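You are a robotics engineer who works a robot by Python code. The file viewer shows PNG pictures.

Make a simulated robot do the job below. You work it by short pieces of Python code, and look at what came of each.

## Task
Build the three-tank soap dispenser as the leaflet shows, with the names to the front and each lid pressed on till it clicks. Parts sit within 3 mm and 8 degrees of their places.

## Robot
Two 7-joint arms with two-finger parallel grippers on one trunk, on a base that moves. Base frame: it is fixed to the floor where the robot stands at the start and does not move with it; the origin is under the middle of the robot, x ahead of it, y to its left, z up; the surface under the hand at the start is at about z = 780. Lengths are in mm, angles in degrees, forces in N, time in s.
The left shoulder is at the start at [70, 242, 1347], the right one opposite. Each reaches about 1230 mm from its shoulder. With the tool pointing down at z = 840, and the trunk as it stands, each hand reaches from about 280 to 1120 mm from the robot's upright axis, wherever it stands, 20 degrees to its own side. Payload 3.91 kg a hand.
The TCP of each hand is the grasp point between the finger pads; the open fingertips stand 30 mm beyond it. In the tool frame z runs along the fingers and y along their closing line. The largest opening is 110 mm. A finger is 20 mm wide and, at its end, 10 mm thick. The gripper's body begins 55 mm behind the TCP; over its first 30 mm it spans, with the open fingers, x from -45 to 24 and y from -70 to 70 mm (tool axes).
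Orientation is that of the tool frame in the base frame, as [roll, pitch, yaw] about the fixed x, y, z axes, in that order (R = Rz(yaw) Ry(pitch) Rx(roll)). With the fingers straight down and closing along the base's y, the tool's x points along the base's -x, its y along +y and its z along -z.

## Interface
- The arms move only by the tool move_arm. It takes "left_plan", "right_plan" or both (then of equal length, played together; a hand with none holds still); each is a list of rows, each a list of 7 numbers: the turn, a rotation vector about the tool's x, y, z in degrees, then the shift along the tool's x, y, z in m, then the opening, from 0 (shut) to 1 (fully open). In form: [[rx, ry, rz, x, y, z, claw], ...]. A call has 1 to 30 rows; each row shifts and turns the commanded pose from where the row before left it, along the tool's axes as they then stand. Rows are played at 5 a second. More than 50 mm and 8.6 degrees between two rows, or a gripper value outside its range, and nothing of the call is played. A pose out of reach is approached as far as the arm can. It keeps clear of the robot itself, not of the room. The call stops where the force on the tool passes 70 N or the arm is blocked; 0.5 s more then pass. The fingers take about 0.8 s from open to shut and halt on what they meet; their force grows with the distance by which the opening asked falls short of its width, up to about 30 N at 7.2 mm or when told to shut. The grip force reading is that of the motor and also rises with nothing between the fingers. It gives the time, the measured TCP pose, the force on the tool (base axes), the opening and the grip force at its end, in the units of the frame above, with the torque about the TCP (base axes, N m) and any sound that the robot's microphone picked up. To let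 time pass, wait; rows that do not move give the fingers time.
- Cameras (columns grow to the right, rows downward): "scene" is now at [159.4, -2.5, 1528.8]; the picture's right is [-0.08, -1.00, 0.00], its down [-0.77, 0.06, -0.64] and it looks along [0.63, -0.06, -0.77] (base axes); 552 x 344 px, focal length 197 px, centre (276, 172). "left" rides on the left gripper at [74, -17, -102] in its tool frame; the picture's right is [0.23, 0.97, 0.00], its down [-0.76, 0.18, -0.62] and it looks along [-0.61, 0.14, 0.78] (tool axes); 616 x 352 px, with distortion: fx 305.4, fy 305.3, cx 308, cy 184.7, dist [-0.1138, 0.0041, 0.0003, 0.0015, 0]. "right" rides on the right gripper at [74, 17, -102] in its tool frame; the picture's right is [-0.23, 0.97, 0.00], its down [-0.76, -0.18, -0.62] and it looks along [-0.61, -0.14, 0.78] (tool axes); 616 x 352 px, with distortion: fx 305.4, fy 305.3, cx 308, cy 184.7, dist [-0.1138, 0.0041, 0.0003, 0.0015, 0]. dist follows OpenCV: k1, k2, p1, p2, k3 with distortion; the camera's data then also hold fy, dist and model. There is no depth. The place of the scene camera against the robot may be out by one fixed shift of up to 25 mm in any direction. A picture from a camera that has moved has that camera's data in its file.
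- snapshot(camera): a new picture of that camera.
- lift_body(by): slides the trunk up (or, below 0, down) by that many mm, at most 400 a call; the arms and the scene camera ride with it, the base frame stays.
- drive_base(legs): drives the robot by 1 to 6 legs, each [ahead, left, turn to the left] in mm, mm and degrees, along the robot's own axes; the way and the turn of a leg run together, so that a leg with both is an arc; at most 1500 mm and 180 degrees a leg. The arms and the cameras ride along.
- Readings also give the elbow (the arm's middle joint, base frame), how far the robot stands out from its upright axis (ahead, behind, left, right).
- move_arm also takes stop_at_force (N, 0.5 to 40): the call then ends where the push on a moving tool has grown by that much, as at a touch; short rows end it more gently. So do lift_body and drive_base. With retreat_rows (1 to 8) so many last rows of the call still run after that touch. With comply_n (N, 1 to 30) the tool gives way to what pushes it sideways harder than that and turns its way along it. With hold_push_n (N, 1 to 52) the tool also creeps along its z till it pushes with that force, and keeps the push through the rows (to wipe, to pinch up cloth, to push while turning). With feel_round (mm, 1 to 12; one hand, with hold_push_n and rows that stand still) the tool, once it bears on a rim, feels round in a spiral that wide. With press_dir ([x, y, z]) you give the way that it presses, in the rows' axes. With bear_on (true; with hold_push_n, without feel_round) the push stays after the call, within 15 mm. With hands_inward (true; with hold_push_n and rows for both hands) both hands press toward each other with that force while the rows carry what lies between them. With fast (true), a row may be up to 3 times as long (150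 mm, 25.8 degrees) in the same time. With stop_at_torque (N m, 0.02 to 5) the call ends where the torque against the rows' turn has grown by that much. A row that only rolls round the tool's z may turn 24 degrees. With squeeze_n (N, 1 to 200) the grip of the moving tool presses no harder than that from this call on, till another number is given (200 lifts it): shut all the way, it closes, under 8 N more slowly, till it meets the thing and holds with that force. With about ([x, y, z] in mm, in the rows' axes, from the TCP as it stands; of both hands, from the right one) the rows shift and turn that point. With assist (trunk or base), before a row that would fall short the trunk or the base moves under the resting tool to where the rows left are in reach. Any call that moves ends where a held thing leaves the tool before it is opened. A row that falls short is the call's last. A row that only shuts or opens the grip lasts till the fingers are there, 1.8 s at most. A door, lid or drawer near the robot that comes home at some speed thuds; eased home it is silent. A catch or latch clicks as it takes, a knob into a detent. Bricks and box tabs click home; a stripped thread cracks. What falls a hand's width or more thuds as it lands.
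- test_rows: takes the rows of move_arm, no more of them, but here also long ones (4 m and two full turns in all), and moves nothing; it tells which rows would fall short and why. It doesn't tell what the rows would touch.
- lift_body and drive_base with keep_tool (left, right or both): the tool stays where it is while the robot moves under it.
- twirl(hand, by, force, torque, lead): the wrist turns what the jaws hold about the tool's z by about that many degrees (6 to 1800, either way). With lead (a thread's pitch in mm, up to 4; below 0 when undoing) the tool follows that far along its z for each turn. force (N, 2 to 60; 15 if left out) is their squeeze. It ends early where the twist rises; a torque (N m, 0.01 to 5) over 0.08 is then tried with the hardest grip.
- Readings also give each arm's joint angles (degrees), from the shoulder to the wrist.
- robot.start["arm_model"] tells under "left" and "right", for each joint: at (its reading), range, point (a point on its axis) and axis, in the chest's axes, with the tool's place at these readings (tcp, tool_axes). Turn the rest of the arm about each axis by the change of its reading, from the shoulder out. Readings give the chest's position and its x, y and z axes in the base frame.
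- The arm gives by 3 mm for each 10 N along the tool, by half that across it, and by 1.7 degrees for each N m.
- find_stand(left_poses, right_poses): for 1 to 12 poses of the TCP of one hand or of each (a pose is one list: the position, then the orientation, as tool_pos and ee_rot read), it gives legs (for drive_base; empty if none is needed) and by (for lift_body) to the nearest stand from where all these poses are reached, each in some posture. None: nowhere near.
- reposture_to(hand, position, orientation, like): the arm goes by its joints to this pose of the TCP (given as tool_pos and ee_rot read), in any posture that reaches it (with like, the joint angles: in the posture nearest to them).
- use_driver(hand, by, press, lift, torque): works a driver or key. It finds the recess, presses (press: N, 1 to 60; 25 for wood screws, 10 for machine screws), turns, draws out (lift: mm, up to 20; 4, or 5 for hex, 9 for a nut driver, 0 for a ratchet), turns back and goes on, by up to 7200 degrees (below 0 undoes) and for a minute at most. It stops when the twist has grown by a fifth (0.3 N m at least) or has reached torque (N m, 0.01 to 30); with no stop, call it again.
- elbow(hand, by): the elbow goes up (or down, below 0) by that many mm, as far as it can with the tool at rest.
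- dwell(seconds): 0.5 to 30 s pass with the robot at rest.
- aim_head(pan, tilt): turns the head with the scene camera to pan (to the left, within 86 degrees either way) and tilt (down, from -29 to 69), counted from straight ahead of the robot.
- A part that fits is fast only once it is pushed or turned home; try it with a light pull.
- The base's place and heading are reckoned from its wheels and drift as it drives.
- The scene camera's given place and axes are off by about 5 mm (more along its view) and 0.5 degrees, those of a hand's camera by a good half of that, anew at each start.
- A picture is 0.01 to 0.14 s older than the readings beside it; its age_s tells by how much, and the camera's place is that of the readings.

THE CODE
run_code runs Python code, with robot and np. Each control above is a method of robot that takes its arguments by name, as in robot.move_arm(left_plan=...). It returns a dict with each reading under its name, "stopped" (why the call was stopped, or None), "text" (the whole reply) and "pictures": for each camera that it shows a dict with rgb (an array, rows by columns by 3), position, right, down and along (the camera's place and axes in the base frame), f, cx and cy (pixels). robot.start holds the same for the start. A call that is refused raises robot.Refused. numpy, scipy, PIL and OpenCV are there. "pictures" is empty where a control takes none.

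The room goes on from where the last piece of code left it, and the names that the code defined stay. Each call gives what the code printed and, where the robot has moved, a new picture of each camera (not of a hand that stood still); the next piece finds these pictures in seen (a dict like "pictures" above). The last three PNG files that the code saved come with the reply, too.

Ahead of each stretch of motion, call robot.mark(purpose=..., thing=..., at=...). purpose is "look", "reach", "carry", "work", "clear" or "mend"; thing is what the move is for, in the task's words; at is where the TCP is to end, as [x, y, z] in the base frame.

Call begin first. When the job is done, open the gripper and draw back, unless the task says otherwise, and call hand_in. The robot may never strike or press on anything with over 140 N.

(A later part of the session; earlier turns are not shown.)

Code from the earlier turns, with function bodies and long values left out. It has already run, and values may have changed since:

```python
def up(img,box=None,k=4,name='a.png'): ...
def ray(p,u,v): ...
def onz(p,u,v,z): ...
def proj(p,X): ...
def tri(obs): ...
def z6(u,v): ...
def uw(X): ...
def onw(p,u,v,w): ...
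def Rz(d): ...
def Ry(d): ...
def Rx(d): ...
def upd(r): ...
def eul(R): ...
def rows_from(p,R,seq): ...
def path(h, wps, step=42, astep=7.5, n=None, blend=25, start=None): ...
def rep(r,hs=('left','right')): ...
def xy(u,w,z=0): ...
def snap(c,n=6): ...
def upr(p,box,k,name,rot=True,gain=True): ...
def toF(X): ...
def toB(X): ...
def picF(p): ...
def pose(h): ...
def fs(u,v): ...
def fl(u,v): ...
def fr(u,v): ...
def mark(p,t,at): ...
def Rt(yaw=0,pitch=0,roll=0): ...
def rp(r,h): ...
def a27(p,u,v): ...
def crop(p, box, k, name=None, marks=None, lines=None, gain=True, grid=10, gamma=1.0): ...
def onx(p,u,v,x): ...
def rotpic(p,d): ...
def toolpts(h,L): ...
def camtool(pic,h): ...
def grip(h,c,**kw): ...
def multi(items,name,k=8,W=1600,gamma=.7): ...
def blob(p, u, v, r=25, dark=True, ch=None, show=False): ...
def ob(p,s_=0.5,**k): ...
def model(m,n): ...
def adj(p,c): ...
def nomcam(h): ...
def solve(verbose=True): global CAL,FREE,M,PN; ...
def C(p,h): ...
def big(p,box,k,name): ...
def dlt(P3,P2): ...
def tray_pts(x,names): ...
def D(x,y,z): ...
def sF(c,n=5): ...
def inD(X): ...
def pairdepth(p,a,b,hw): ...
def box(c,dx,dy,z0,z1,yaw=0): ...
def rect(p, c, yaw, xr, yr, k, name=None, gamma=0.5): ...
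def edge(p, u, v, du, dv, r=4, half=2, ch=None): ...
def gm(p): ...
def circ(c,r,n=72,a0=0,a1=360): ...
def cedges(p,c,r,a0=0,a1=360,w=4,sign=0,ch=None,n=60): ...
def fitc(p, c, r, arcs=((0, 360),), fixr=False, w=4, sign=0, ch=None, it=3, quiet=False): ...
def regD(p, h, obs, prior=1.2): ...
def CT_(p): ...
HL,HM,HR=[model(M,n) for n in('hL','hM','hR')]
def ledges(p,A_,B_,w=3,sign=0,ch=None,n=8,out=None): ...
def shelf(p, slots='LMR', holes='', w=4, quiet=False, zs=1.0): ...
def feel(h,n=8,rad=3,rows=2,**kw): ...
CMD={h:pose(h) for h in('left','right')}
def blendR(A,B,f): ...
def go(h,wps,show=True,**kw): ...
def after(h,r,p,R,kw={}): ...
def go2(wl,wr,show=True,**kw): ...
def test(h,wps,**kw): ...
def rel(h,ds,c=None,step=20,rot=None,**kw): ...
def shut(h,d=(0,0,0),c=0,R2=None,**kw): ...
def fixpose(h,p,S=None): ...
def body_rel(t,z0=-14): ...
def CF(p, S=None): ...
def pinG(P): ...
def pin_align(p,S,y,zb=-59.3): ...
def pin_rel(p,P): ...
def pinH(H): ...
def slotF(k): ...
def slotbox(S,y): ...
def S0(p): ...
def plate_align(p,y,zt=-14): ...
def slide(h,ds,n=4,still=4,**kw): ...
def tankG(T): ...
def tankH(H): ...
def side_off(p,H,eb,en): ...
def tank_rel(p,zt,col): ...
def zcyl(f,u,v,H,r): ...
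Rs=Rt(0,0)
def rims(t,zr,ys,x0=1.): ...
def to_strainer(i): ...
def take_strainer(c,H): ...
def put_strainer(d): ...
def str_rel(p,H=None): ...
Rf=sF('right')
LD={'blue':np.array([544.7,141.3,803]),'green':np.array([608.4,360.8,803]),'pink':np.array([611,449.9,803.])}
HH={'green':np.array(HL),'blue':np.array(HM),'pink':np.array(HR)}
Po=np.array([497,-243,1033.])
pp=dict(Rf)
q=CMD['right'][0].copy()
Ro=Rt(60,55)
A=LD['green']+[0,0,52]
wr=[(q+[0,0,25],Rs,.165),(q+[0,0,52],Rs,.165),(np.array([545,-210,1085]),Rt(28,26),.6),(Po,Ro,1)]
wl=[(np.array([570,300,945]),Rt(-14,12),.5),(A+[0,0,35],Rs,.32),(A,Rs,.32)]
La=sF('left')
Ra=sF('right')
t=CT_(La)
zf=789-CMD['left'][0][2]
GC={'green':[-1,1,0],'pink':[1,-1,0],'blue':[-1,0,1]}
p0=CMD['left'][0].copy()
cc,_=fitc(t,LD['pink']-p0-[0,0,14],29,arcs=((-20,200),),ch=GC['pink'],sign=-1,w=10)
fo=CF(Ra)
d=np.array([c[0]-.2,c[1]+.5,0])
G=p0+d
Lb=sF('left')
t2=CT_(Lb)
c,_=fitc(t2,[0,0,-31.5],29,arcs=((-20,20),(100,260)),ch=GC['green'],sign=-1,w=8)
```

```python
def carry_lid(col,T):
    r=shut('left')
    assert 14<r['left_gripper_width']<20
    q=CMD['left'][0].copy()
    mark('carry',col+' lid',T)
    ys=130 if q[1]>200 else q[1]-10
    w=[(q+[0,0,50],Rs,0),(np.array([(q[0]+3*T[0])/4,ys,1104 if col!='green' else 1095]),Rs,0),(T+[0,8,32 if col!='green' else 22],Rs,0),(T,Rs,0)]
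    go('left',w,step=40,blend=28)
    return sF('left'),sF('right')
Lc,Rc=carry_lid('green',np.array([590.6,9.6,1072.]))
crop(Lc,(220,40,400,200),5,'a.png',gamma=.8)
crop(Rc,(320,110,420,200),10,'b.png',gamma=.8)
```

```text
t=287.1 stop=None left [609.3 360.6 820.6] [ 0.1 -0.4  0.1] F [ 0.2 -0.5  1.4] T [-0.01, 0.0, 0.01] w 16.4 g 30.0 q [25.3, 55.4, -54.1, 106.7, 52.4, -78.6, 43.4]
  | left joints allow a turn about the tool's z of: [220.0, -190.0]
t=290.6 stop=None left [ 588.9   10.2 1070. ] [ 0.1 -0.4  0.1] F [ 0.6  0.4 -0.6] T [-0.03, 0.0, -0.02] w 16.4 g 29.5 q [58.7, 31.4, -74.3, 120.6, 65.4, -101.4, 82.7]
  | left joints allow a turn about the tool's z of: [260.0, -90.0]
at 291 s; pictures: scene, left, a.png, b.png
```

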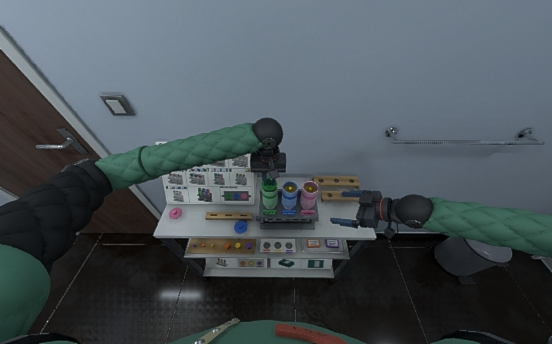

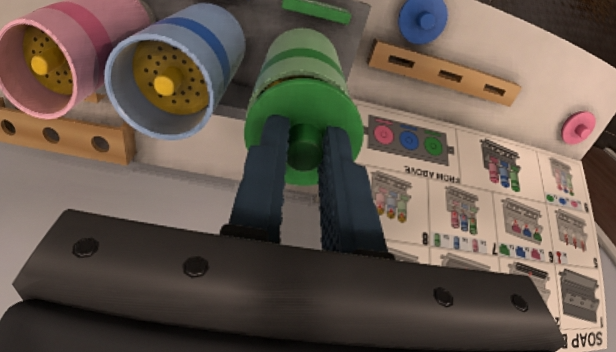

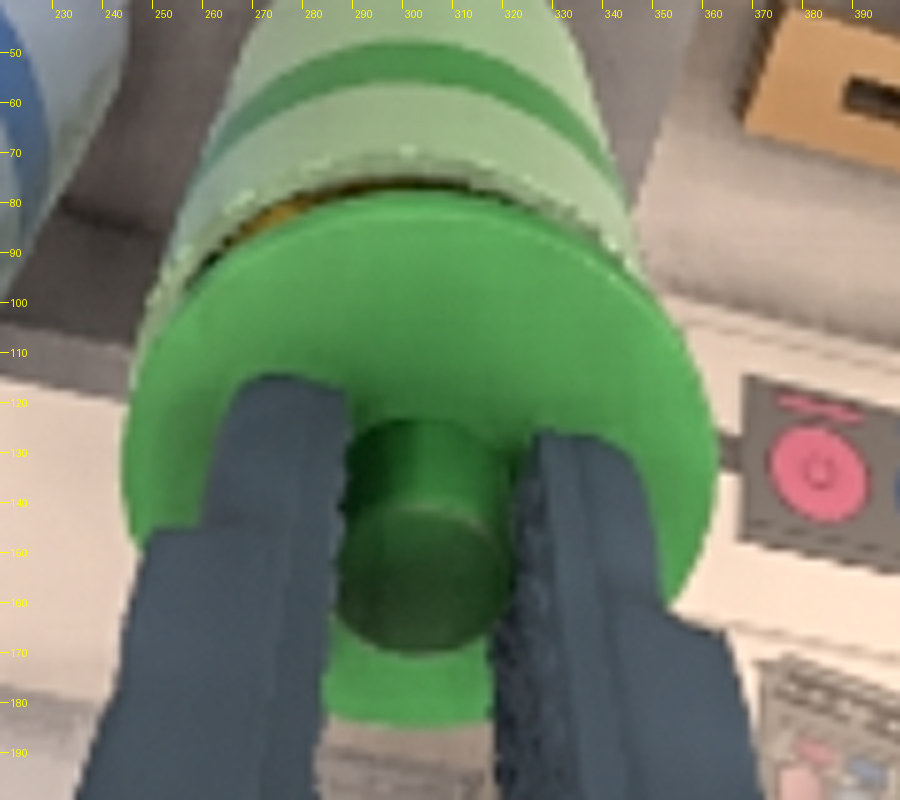

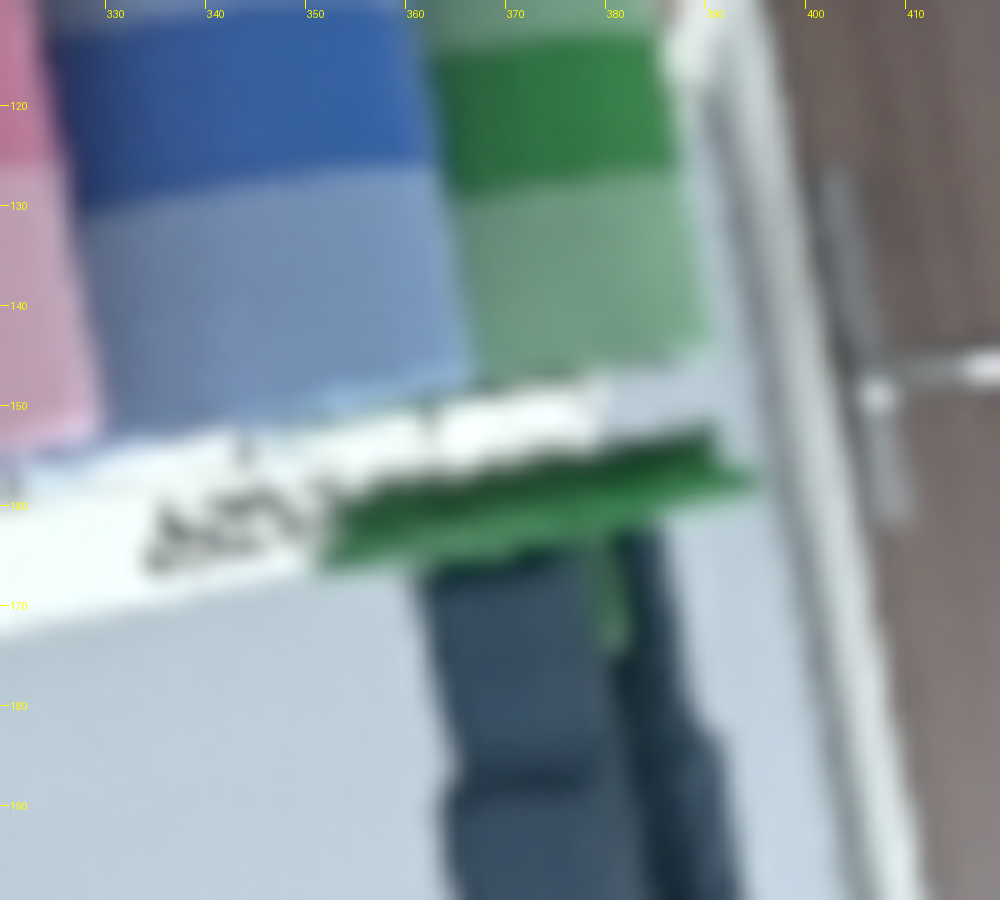

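```python
def azr(p,H,pts,chn=None):
    f=CF(p);o=f['position'];dist=np.linalg.norm((H-o)[:2]);out=[]
    a0=np.arctan2(*(H-o)[1::-1])
    for u,v in pts:
        q=edge(p,u,v,1,-.17,r=3,half=1) if chn is None else (u,v)
        d=ray(f,*q)[1];out.append((dist*np.sin(np.arctan2(d[1],d[0])-a0),o[2]+dist*d[2]/np.linalg.norm(d[:2]),q[0]))
    print('n',np.round([-np.sin(a0),np.cos(a0)],2).tolist(),np.round(out,2).tolist());return np.array(out)
azr(Rc,HH['green'],[(387.3,121),(389,135),(390,141)])
azr(Rc,HH['green'],[(351.5,164.8),(395,157.5),(353,161),(391.2,154)])
def lid_rel(p,col):
    t=CT_(p);zr=1020.8-(p['tp'][2]+CMD['left'][0][2])/2
    c,_=fitc(t,[0,-.5,-31.5],29,arcs=((-15,15),(65,115),(245,280)),ch=GC[col],sign=-1,w=5)
    ci,_=fitc(t,[0,-.5,zr],26.3,arcs=((150,210),),sign=1,w=5,fixr=True)
    cb,_=fitc(t,[0,-.5,zr-24],29,arcs=((120,240),),sign=0,w=5,fixr=True)
    crop(t,(220,30,400,200),5,'a.png',lines=[circ(c,29),circ(ci,26.3),circ(ci,29),circ(cb,29)],gamma=.8)
    return t,c,ci
t,c,ci=lid_rel(Lc,'green')
o=rims(t,ci[2],[-75])
```

```text
n [-0.9, 0.43] [[27.37, 990.81, 386.89], [30.09, 1008.61, 391.67], [30.02, 1016.24, 392.71]]
n [-0.9, 0.43] [[-27.22, 1036.67, 350.83], [28.16, 1037.71, 394.27], [-24.24, 1032.22, 352.49], [25.22, 1032.51, 391.19]]
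circle [0.42, -0.37, -31.5] r 29.05 n 20 mad 0.11
circle [1.05, 0.34, -49.7] r 26.3 n 10 mad 0.36
circle [2.0, -1.77, -73.7] r 29 n 20 mad 0.13
   [-1.26, -77.03, -49.7] 25.76 [-0.93, -77.51, -49.7] 28.85
at 291 s; pictures: a.png
```

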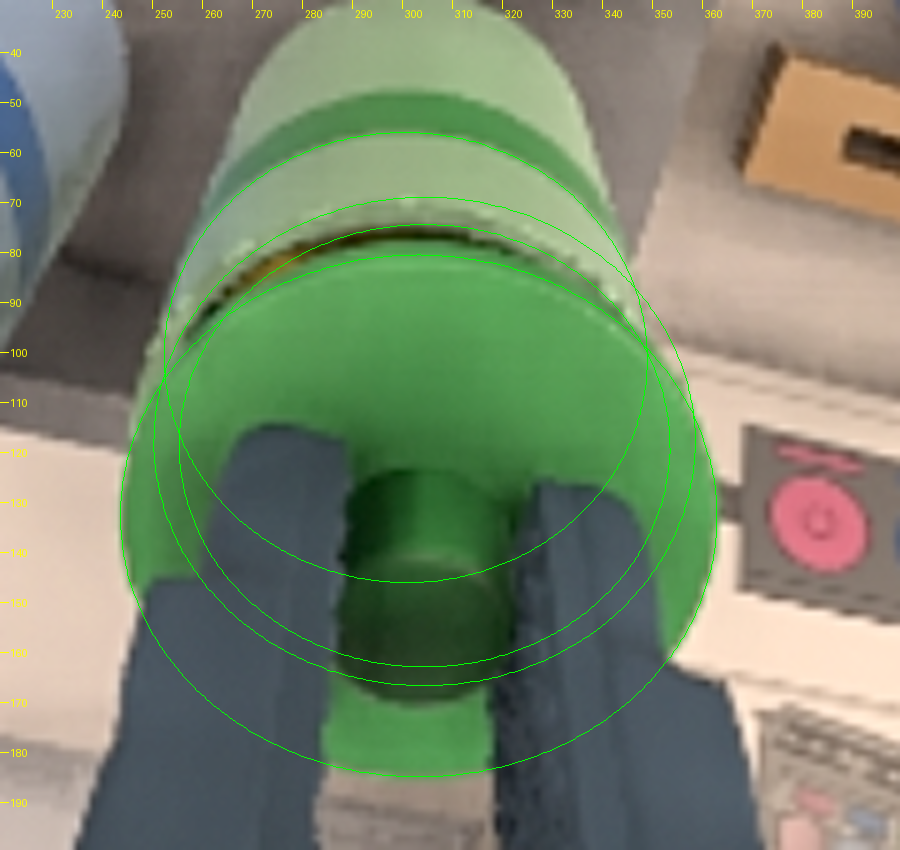

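```python
from scipy.ndimage import map_coordinates
def prof(p,f,H,z,ch,s0=-45,s1=45,ds=.25):
    # colour profile across the line of sight at height z through the axis H
    o=f['position'];a=(H-o)[:2];a=a/np.linalg.norm(a);n=np.array([-a[1],a[0],0])
    s=np.arange(s0,s1,ds);I=0
    for zz in np.atleast_1d(z):
        uv=proj(f,np.array([H[0],H[1],zz])+s[:,None]*n)
        I=I+map_coordinates(p['rgb'].astype(float)@np.array(ch,float),[uv[:,1],uv[:,0]],order=3)
    return s,I/len(np.atleast_1d(z)),n
def half(s,I,e,w=3.5):
    m=(s>e-w)&(s<e+w);ss,II=s[m],I[m];a,b=II[:3].mean(),II[-3:].mean()
    return ss[0]+np.sum((b-II)/(b-a))*(ss[1]-ss[0])-.125
import matplotlib
```

```text
Traceback (most recent call last):
  File "code144", line 14, in <module>
    import matplotlib
ModuleNotFoundError: No module named 'matplotlib'
at 291 s; pictures: none, as the robot has not moved
```

```python
fo=CF(Rc);H=HH['green']
for nm,zs,es in(('band',[985,988,991],[28]),('top',[1003,1008,1013],[28]),('plug',[1031.5,1032.5],[-25,25.5]),('disc',[1037,1038],[-28,29])):
    for ch in([-1,2,-1],[1,1,1]):
        s,I,n=prof(Rc,fo,H,zs,ch)
        print(nm,ch,[round(half(s,I,e,3),2) for e in es])
t=CT_(Lc);o=t['position']
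def sil(p,t,c,zs,ch,r=29):
    out=[]
    for z in zs:
        s,I,n=prof(p,t,c,z,ch);D=np.linalg.norm((c-t['position'])[:2]);e=r/np.sqrt(1-(r/D)**2)
        a,b=half(s,I,-e-1,3.5),half(s,I,e-1,3.5)
        out.append(((a+b)/2,(b-a)/2/e*r))
    print(np.round(n,2).tolist(),np.round(out,2).tolist());return np.array(out)
sil(Lc,t,np.array([1,-.5,0.]),[-85,-95,-105,-115],[-1,2,-1])
sil(Lc,t,np.array([1,-.5,0.]),[-85,-95,-105,-115],[1,1,1])
```

```text
band [-1, 2, -1] [np.float64(27.79)]
band [1, 1, 1] [np.float64(27.42)]
top [-1, 2, -1] [np.float64(27.81)]
top [1, 1, 1] [np.float64(25.29)]
plug [-1, 2, -1] [np.float64(-24.56), np.float64(25.81)]
plug [1, 1, 1] [np.float64(-24.44), np.float64(25.37)]
disc [-1, 2, -1] [np.float64(-27.4), np.float64(29.04)]
disc [1, 1, 1] [np.float64(-27.73), np.float64(28.08)]
[-0.21, 0.98, 0.0] [[-2.14, 28.76], [-1.83, 28.62], [-1.45, 28.81], [-1.57, 29.31]]
[-0.21, 0.98, 0.0] [[-8.12, 30.32], [-2.81, 28.77], [-3.05, 28.69], [152.62, 171.79]]
at 291 s; pictures: none, as the robot has not moved
```

```python
def lid_off(Lp,Rp,col,zlid):
    # offset tank - lid (x,y); zlid = height of the disc's middle in the right camera's frame
    fo=CF(Rp);H=HH[col];ch={'green':[-1,2,-1],'blue':[-1,0,1],'pink':[2,-1,-1]}[col]
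    s,I,n=prof(Rp,fo,H,[985,988,991],ch);e1=half(s,I,28,4)
    s,I,n=prof(Rp,fo,H,[1003,1008,1013],ch);e2=half(s,I,28,4)
    s,I,n=prof(Rp,fo,H,[zlid-.5,zlid+.5],ch);d0,d1=half(s,I,-28.5,4),half(s,I,28.5,4)
    s,I,n=prof(Rp,fo,H,[zlid-5.5,zlid-4.8],ch);p0,p1=half(s,I,-25.5,4),half(s,I,25.5,4)
    print('obs tank',round(e1,2),round(e2,2),'disc',round(d0,2),round(d1,2),'plug',round(p0,2),round(p1,2))
    a=(e1+e2)/2-28.6-(d0+d1+p0+p1)/4
    t=CT_(Lp);zr=1020.8-(Lp['tp'][2]+CMD['left'][0][2])/2
    c,_=fitc(t,[0,-.5,-31.5],29,arcs=((-15,15),(65,115),(245,280)),ch=GC[col],sign=-1,w=5)
    cb,_=fitc(t,[0,-.5,zr-26],29,arcs=((120,240),),sign=0,w=5,fixr=True)
    c0=np.array([c[0],c[1],0]);out=[]
    for z in zr-np.array([32,42,52,62]):
        s,I,m=prof(Lp,t,c0,z,ch);D=np.linalg.norm((c0-t['position'])[:2]);e=29/np.sqrt(1-(29/D)**2)
        u,v=half(s,I,-e,4.5),half(s,I,e,4.5);out.append(((u+v)/2,(v-u)/2/e*29))
    out=np.array(out);print('sil',np.round(out,2).tolist());b=np.median(out[:,0])
    d=np.linalg.solve(np.array([n[:2],m[:2]]),[a,b]);print('tank-lid',np.round(d,2).tolist(),'band',np.round((cb-c)[:2],2).tolist())
    crop(t,(220,30,400,200),5,'a.png',lines=[circ(c,29),circ(cb,29)],gamma=.8)
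    u,v=proj(fo,[H[0],H[1],1025])[0].astype(int);crop(Rp,(u-50,v-35,u+50,v+40),10,'b.png',gamma=.8)
    return d
lid_off(Lc,Rc,'green',1037.5)
mark('carry','green lid',CMD['left'][0]+[1,-1.7,-7])
r=rel('left',[[1.0,-1.7,-4],[0,0,-3]],step=4)
Ld=sF('left');Rd=sF('right')
d=lid_off(Ld,Rd,'green',1030.5)
```

```text
obs tank 27.68 27.62 disc -27.29 28.68 plug -24.47 26.08
circle [0.42, -0.37, -31.5] r 29.05 n 20 mad 0.11
circle [-1.72, -2.71, -75.7] r 29 n 20 mad 0.17
sil [[-1.09, 27.59], [-3.17, 29.34], [-1.75, 28.44], [-1.12, 28.48]]
tank-lid [1.32, -1.18] band [-2.14, -2.34]
t=291.3 stop=None left [ 590.1    7.1 1064.5] [ 0.2 -0.4  0.1] F [-0.1 -0.7 -0.2] T [0.03, 0.01, -0.04] w 16.4 g 30.1 q [58.3, 31.1, -74.7, 120.1, 64.8, -101.1, 82.5]
  | left joints allow a turn about the tool's z of: [260.0, -100.0]
obs tank 27.92 27.9 disc -28.22 28.16 plug -24.83 24.86
circle [0.35, -0.31, -31.5] r 29.05 n 21 mad 0.07
circle [2.09, 0.89, -69.58] r 29 n 19 mad 0.16
sil [[0.45, 27.82], [0.71, 27.59], [0.66, 28.52], [0.9, 28.87]]
tank-lid [1.22, 0.97] band [1.73, 1.2]
at 291 s; pictures: scene, left, a.png, b.png
```

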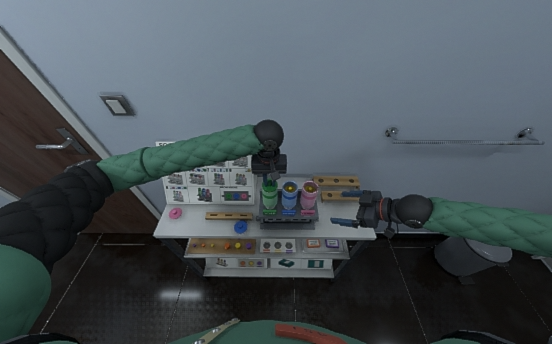

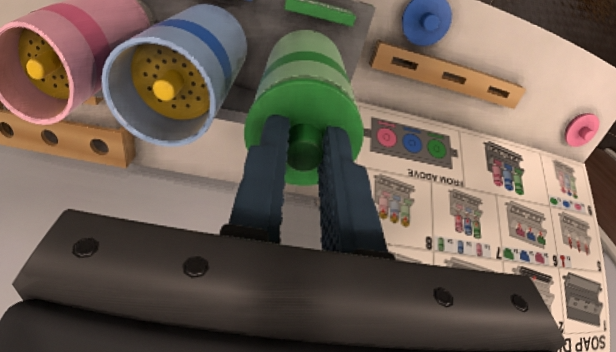

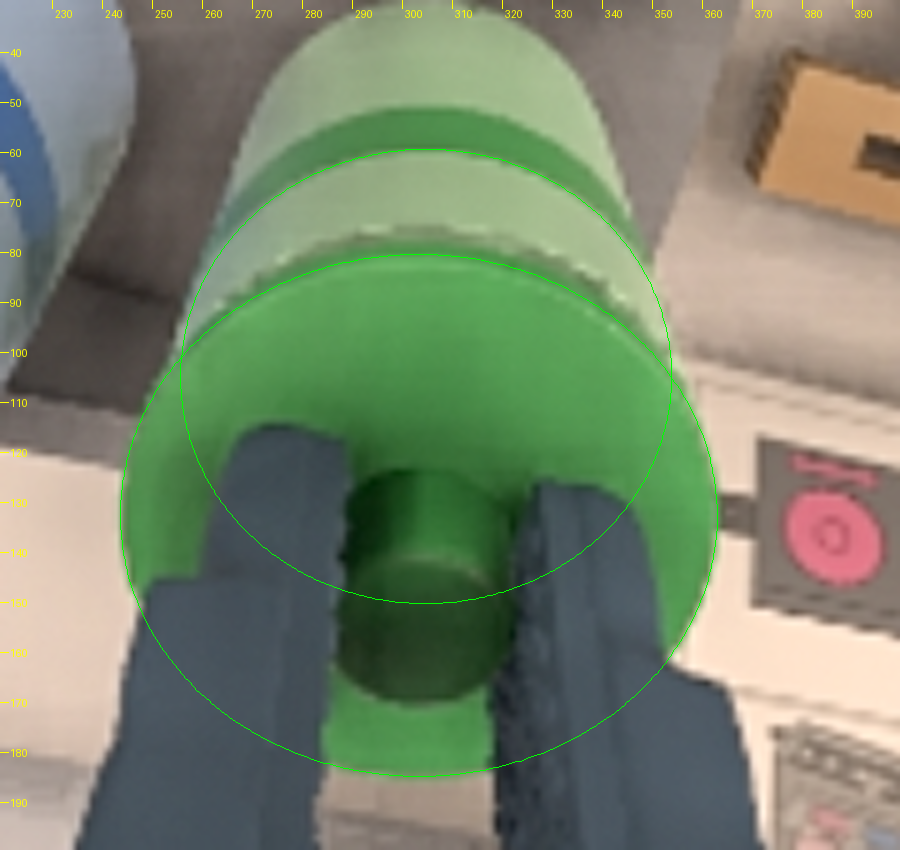

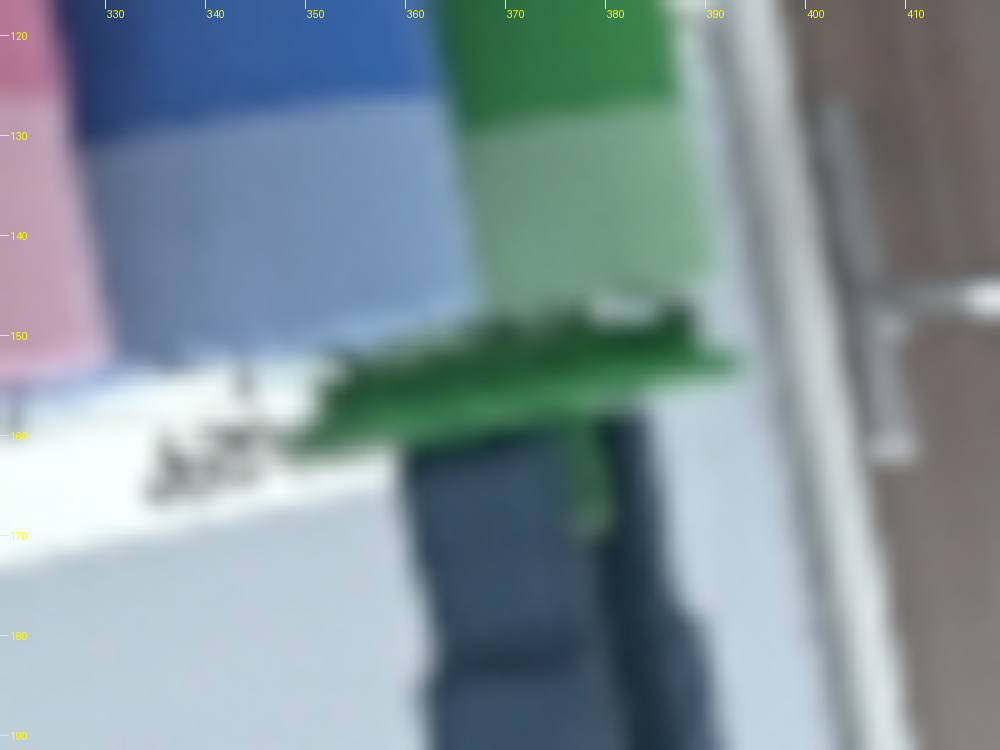

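```python
mark('carry','green lid',CMD['left'][0]+[.8,.8,-8])
r=rel('left',[[.8,.8,-.5],[0,0,-2],[0,0,-10]],step=2.5,stop_at_force=5)
Le=sF('left');Re=sF('right')
fo=CF(Re);u,v=proj(fo,[*HH['green'][:2],1025])[0].astype(int);crop(Re,(u-50,v-35,u+50,v+40),10,'b.png',gamma=.8)
crop(Le,(220,30,400,200),5,'a.png',gamma=.8)
```

```text
t=293.3 stop=stopped in row 7 (left hand): the force on the tool changed by as much as was asked; the commanded pose now lies on the row's line, as far along as the tool got left [ 591.8    8.8 1056.4] [ 0.1 -0.3  0.1] F [-1.   0.7  0.8] T [-0.02, -0.0, -0.01] w 16.4 g 30.1 q [57.9, 31.2, -74.9, 119.7, 64.3, -100.7, 82.1]
  | left joints allow a turn about the tool's z of: [260.0, -100.0]
  | stopped in row 7 (left hand): the force on the tool changed by as much as was asked; the commanded pose now lies on the row's line, as far along as the tool got
at 293 s; pictures: scene, left, b.png, a.png
```

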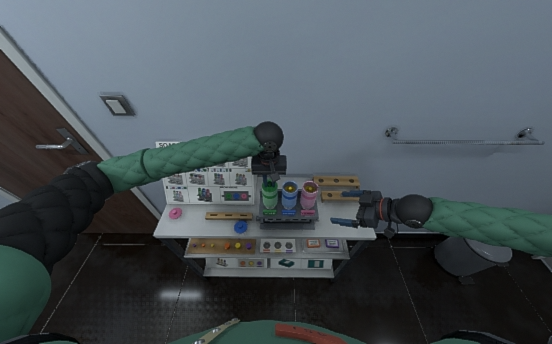

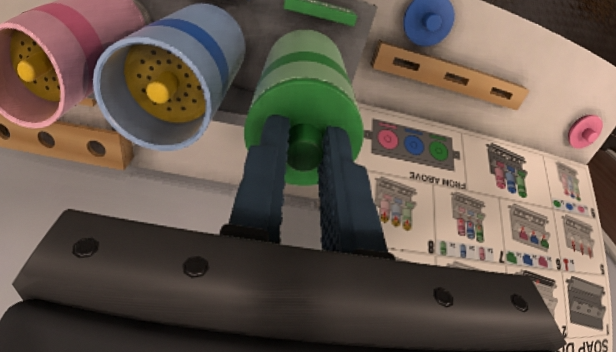

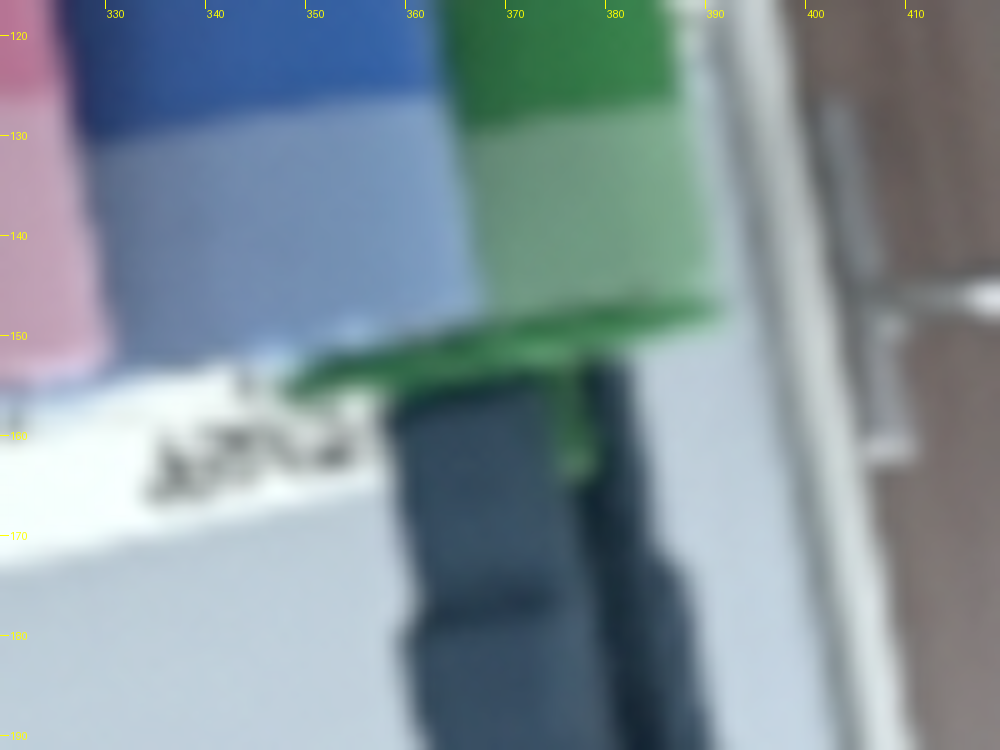

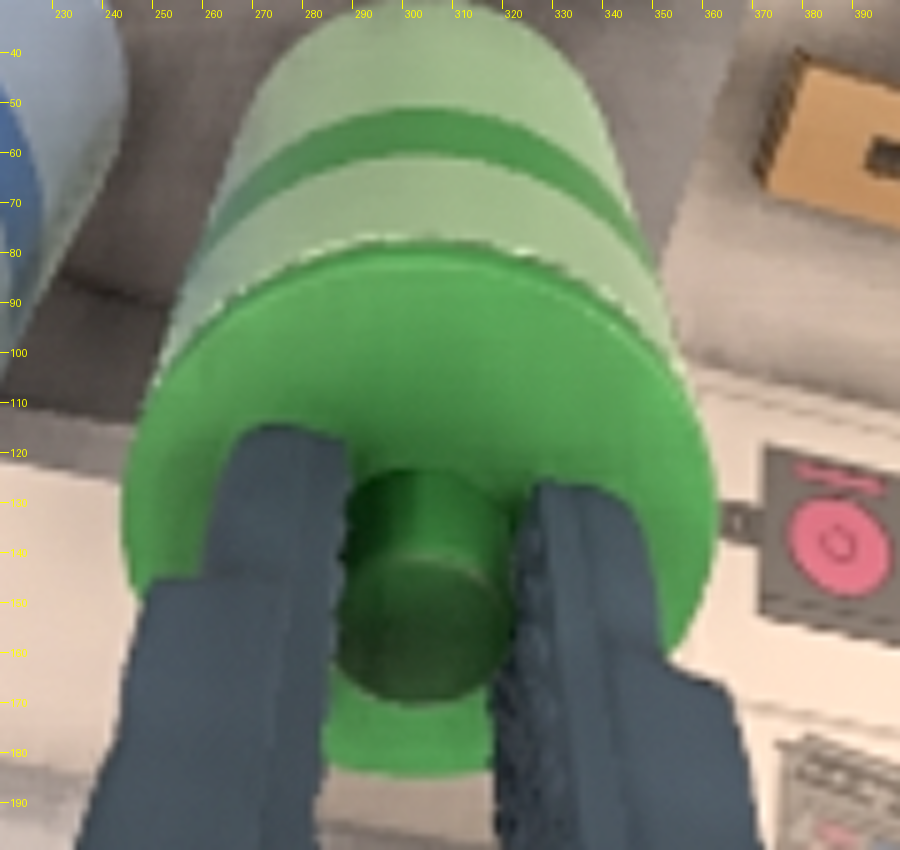

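```python
mark('work','green lid',CMD['left'][0]+[0,0,-1])
r=rel('left',[[0,0,-12]],step=2,stop_at_force=20)
print(r['text'][-600:])
```

```text
t=295.2 stop=stopped in row 7 (left hand): the force on the tool changed by as much as was asked; the commanded pose now lies on the row's line, as far along as the tool got left [ 591.4    8.5 1055.9] [ 0.1 -0.4  0.1] F [1.1 0.4 1.1] T [-0.03, -0.11, -0.05] w 16.4 g 29.7 q [57.8, 31.1, -74.8, 119.7, 64.1, -100.7, 82.1]
  | left joints allow a turn about the tool's z of: [260.0, -100.0]
  | heard: snap
  | stopped in row 7 (left hand): the force on the tool changed by as much as was asked; the commanded pose now lies on the row's line, as far along as the tool got
.7, 80.7, -81.3, 136.4, 49.9, -15.2, 6.2]
right_elbow: [91.2, 228.7, 1334.4]
left joints allow a turn about the tool's z of: [260.0, -100.0]
trunk travel left (down, up): [-867.0, 73.0]
robot x, y, heading: [733.5, 682.6, -66.4]
stands out: [640.0, 270.0, 574.0, 858.0]
chest position: [736.0, 671.0, 1421.4]
chest axes: [[0.4028, -0.9153, -0.0073], [0.9153, 0.4028, 0.0026], [0.0005, -0.0077, 1.0]]
head pan, tilt: [0.0, 48.0]
heard: snap
stopped in row 7 (left hand): the force on the tool changed by as much as was asked; the commanded pose now lies on the row's line, as far along as the tool got
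at 295 s; pictures: scene
```

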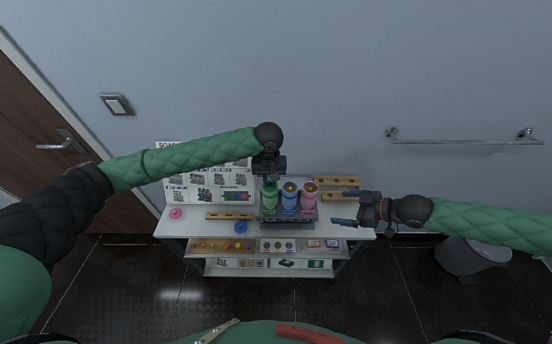

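```python
def levels(Rp,col):
    fo=CF(Rp);H=HH[col];o=fo['position'];out=[]
    for cl in (col,'pink' if col!='pink' else 'blue'):
        H=HH[cl];a=(H-o)[:2];a=a/np.linalg.norm(a);n=np.array([-a[1],a[0]])
        z=np.arange(970,1036,.25);I=0
        for s in(14,17,20,23):
            xy=H[:2]+s*n-a*np.sqrt(29**2-s*s);uv=proj(fo,np.c_[np.tile(xy,(len(z),1)),z])
            I=I+map_coordinates(Rp['rgb'].astype(float).sum(2),[uv[:,1],uv[:,0]],order=3)
        es=[981,996]+([1021,1025] if cl==col else [])
        out.append([round(float(half(z,I,e,3.5 if e<1000 else 2.5)),2) for e in es[:3]])
    print(out);return out
R0_=sF('right');levels(R0_,'green')
mark('work','green lid',CMD['left'][0]+[0,0,2.3])
r=rel('left',[[0,0,2.4]],step=1.2,stop_at_force=4)
R1_=sF('right');levels(R1_,'green')
u,v=proj(CF(R1_),[*HH['green'][:2],1000])[0].astype(int)
crop(R0_,(u-45,v-80,u+35,v+50),7,'a.png',gamma=.8);crop(R1_,(u-45,v-80,u+35,v+50),7,'b.png',gamma=.8)
```

```text
[[981.38, 997.88, 1021.37], [980.71, 998.05]]
t=296.0 stop=None left [ 591.3    7.7 1059.4] [ 0.1 -0.4  0.1] F [ 0.3 -0.3 -1.3] T [0.02, 0.05, -0.01] w 16.4 g 29.7 q [57.8, 31.1, -74.7, 119.9, 64.3, -100.9, 82.2]
  | left joints allow a turn about the tool's z of: [260.0, -100.0]
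[[982.72, 998.07, 1024.74], [980.82, 998.17]]
at 296 s; pictures: scene, a.png, b.png
```

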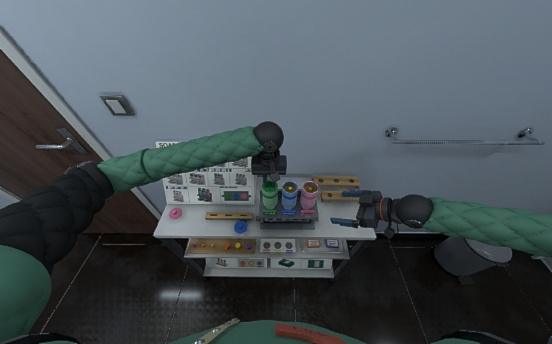

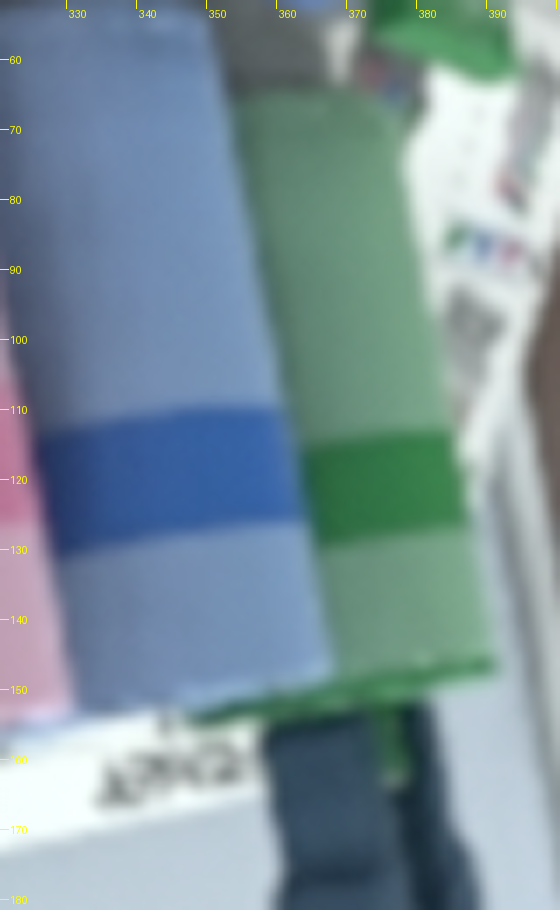

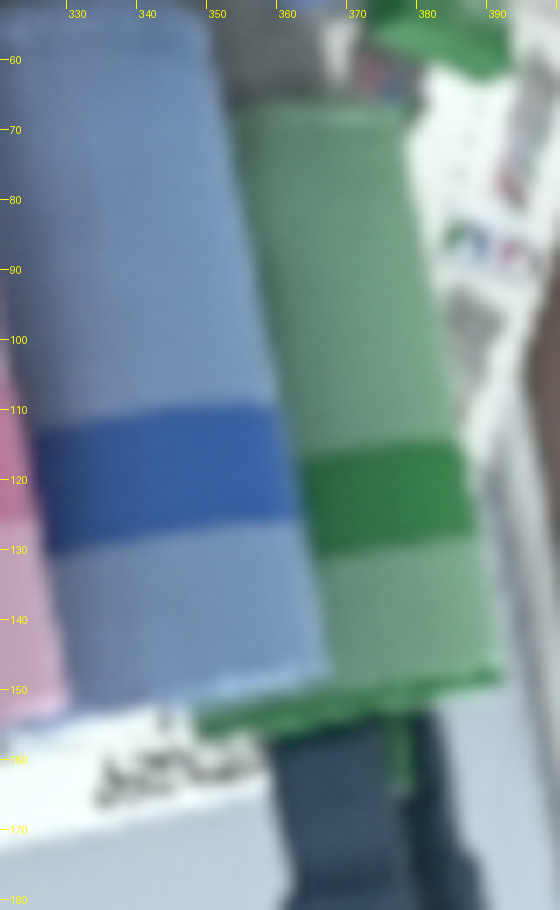

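```python
mark('work','green lid',CMD['left'][0]+[0,0,-2.5])
r=rel('left',[[0,0,-6]],step=2,stop_at_force=4)
def to_lid(col,prev):
    mark('clear',prev+' lid',CMD['left'][0]+[0,0,35])
    shut('left',c=.27)
    q=CMD['left'][0].copy();A=LD[col]+[0,0,52]
    mark('reach',col+' lid',A)
    if col=='blue': w=[(q+[0,0,35],Rs,.27),(np.array([A[0]+8,A[1]+2,1085]),Rs,.32),(A,Rs,.32)]
    else: w=[(q+[0,0,37],Rs,.27),(np.array([592,130,1090]),Rs,.32),(A+[-3,-15,70],Rs,.32),(A,Rs,.32)]
    go('left',w,step=38,blend=20)
    p=sF('left');fixpose('left',p);t=CT_(p);zf=789-CMD['left'][0][2]
    c,_=fitc(t,[0,0,zf],29,arcs=((-60,60),(110,250)),ch=GC[col],sign=-1,w=10)
    crop(t,(200,0,420,190),4,'a.png',lines=[circ(c,29),circ(c+[0,0,14],8.5)])
    return p,c
La,c=to_lid('blue','green')
R2_=sF('right');levels(R2_,'green');crop(R2_,(220,10,440,210),5,'b.png',gamma=.8)
```

```text
t=297.4 stop=stopped in row 4 (left hand): the force on the tool changed by as much as was asked; the commanded pose now lies on the row's line, as far along as the tool got left [ 590.4    8.3 1057.2] [ 0.1 -0.3  0.1] F [-1.2 -0.2  0.7] T [-0.03, 0.01, -0.01] w 16.4 g 29.6 q [57.7, 31.1, -74.8, 119.7, 64.1, -100.7, 82.1]
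  | left joints allow a turn about the tool's z of: [260.0, -100.0]
  | stopped in row 4 (left hand): the force on the tool changed by as much as was asked; the commanded pose now lies on the row's line, as far along as the tool got
t=298.7 stop=None left [ 590.8    9.3 1055.9] [ 0.1 -0.3  0.1] F [-0.1 -0.1  0.3] T [-0.03, 0.05, -0.01] w 29.5 g 0.4 q [57.7, 31.2, -74.7, 119.7, 64.2, -100.7, 82.0]
  | left joints allow a turn about the tool's z of: [260.0, -100.0]
t=301.7 stop=None left [545.1 142.2 854.1] [-0.  0. -0.] F [ 0.1 -0.4 -0.1] T [0.0, -0.02, -0.02] w 35.4 g 0.0 q [45.2, 45.1, -82.5, 117.0, 50.5, -82.2, 72.2]
  | left joints allow a turn about the tool's z of: [270.0, -170.0]
circle [-0.53, -1.93, -65.22] r 29.17 n 39 mad 0.09
[[981.15, 997.71, 1021.04], [980.72, 998.14]]
at 302 s; pictures: scene, left, a.png, b.png
```

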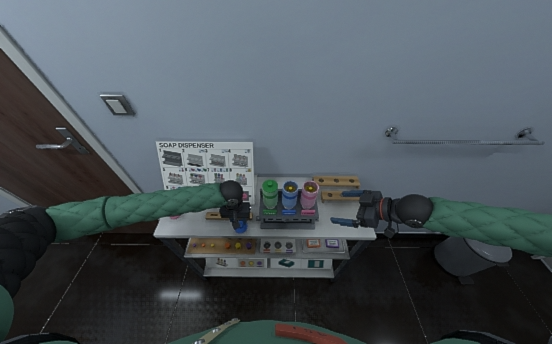

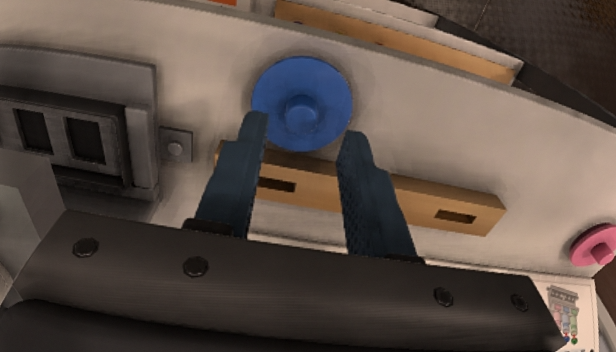

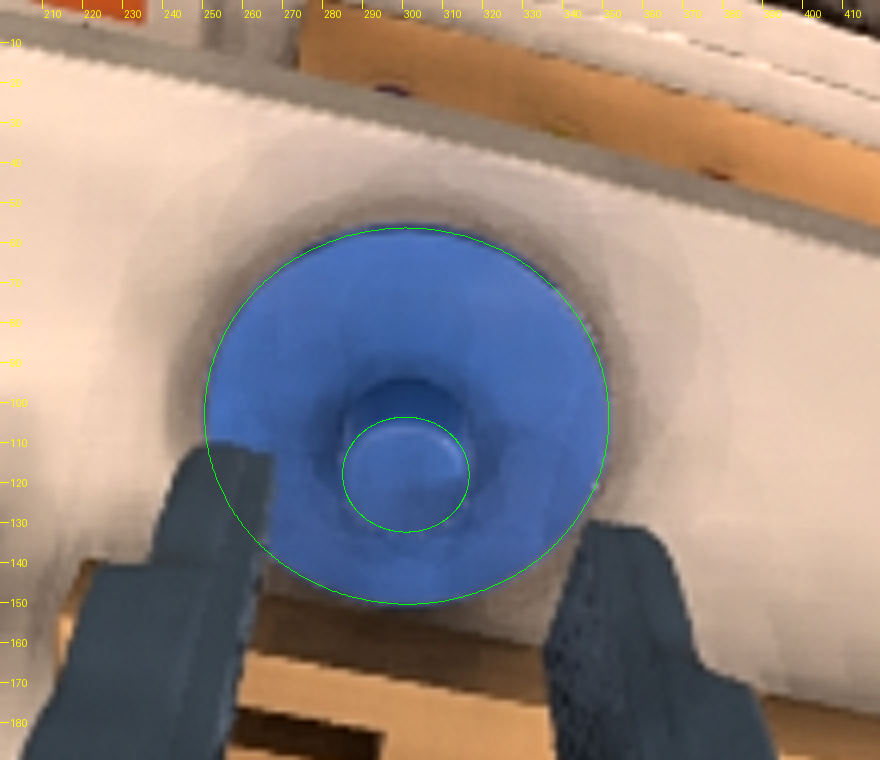

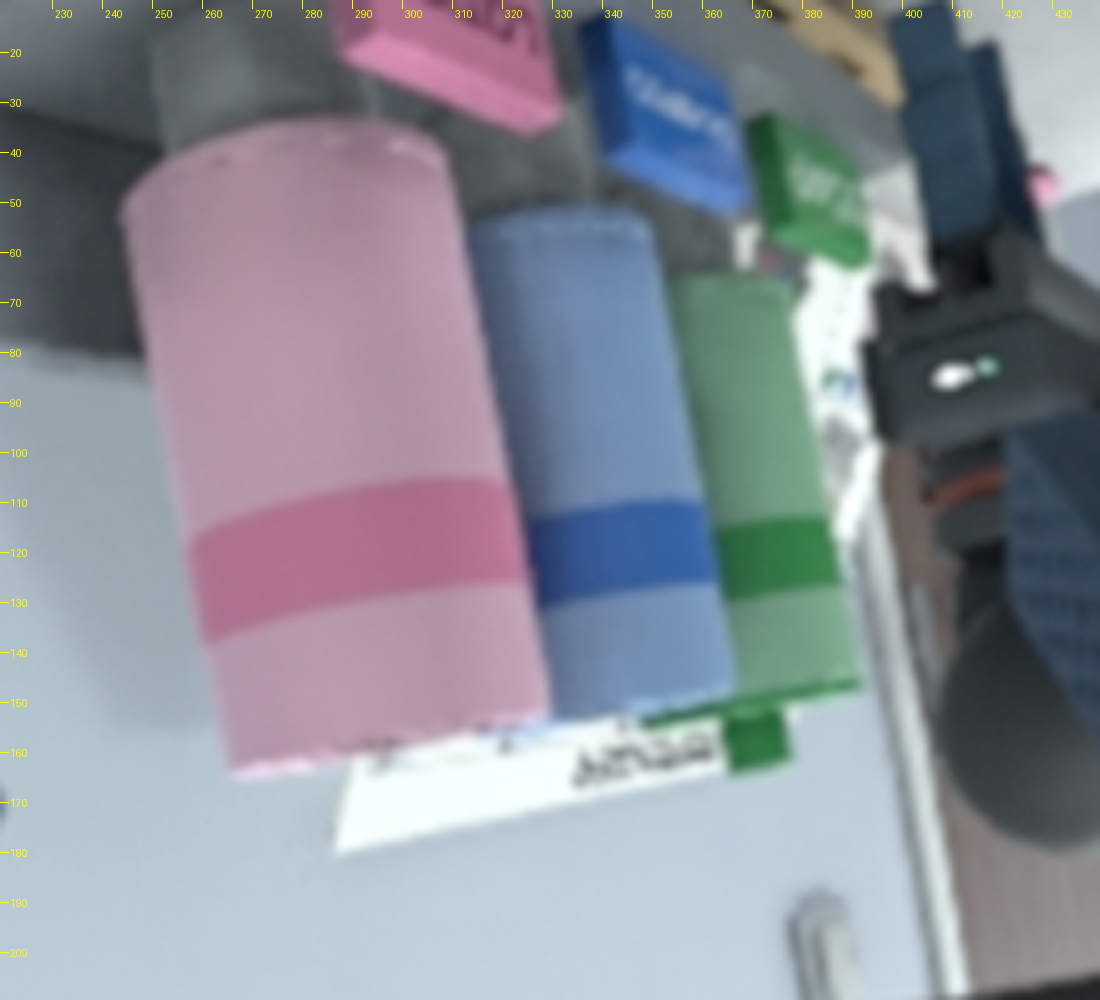

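```python
def grab_lid(col,c):
    p0=CMD['left'][0].copy();d=np.array([c[0]-.2,c[1]+.5,0]);G=p0+d;G[2]=820.5
    mark('reach',col+' lid',G)
    go('left',[(p0+d+[0,0,-14],Rs,.28),(G,Rs,.25)],step=14)
grab_lid('blue',c)
Lc,Rc=carry_lid('blue',np.array([589.3,-67.3,1070.]))
z=(Lc['tp'][2]+CMD['left'][0][2])/2
d=lid_off(Lc,Rc,'blue',z-33.2)
```

```text
t=302.8 stop=None left [545.4 140.  822.2] [ 0.1  0.1 -0. ] F [-1.2  0.2  0.6] T [-0.01, -0.04, 0.0] w 27.9 g 0.0 q [43.4, 44.1, -83.1, 114.1, 48.7, -80.1, 71.4]
  | left joints allow a turn about the tool's z of: [270.0, -170.0]
t=303.6 stop=None left [545.3 140.2 822.1] [0.1 0.2 0.1] F [ 0.   0.1 -0.1] T [0.01, -0.01, 0.0] w 16.2 g 30.2 q [43.4, 44.1, -83.1, 114.1, 48.8, -80.2, 71.3]
  | left joints allow a turn about the tool's z of: [270.0, -170.0]
t=307.1 stop=None left [ 587.   -67.4 1069.9] [0.1 0.2 0.1] F [-0.8 -1.3 -0.6] T [0.01, -0.01, 0.02] w 16.2 g 29.7 q [63.4, 23.7, -80.0, 116.1, 67.2, -99.2, 88.1]
  | left joints allow a turn about the tool's z of: [260.0, -90.0]
obs tank 29.57 29.45 disc -27.73 29.99 plug -24.12 26.82
circle [0.38, -0.37, -31.5] r 29.07 n 21 mad 0.08
circle [1.58, 0.33, -75.13] r 29 n 20 mad 0.13
sil [[0.22, 27.18], [0.16, 27.53], [0.77, 27.76], [0.99, 28.42]]
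tank-lid [0.8, 0.69] band [1.2, 0.7]
at 307 s; pictures: scene, left, a.png, b.png
```

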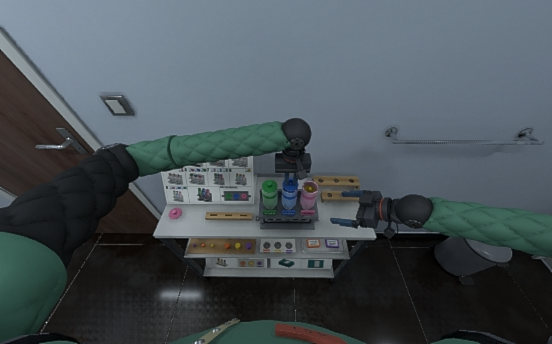

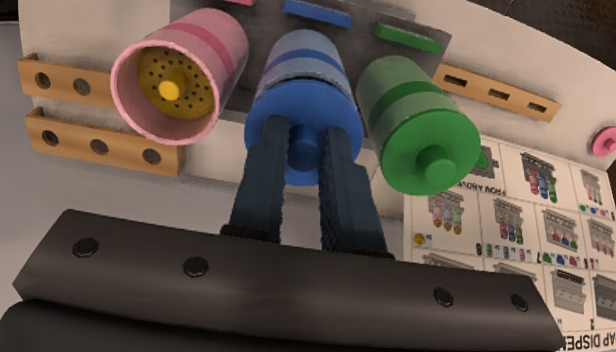

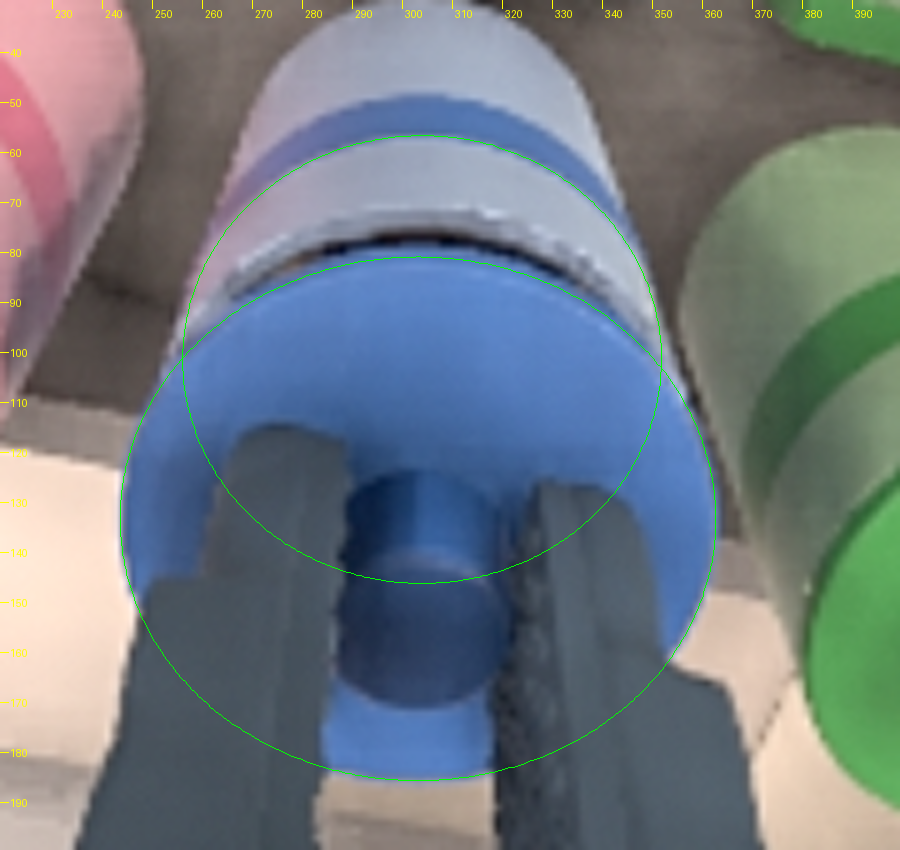

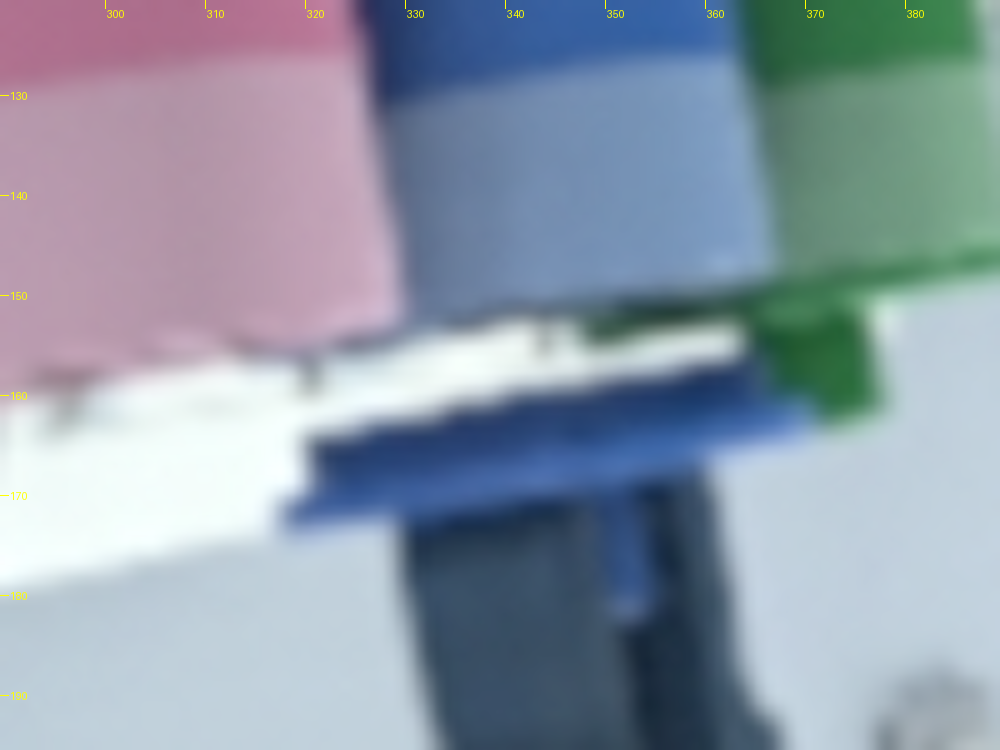

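```python
mark('carry','blue lid',CMD['left'][0]+[.9,.6,-13])
r=rel('left',[[.9,.6,-3],[0,0,-16]],step=3,stop_at_force=5)
Le=sF('left');Re=sF('right')
fo=CF(Re);u,v=proj(fo,[*HH['blue'][:2],1025])[0].astype(int);crop(Re,(u-50,v-35,u+50,v+40),10,'b.png',gamma=.8)
crop(Le,(220,30,400,200),5,'a.png',gamma=.8)
```

```text
t=309.1 stop=stopped in row 8 (left hand): the force on the tool changed by as much as was asked; the commanded pose now lies on the row's line, as far along as the tool got left [ 588.4  -65.8 1057.2] [0.1 0.3 0.1] F [0.3 0.3 1. ] T [0.02, 0.01, -0.01] w 16.2 g 30.0 q [62.6, 23.7, -80.4, 115.4, 66.3, -98.5, 87.4]
  | left joints allow a turn about the tool's z of: [260.0, -90.0]
  | stopped in row 8 (left hand): the force on the tool changed by as much as was asked; the commanded pose now lies on the row's line, as far along as the tool got
at 309 s; pictures: scene, left, b.png, a.png
```

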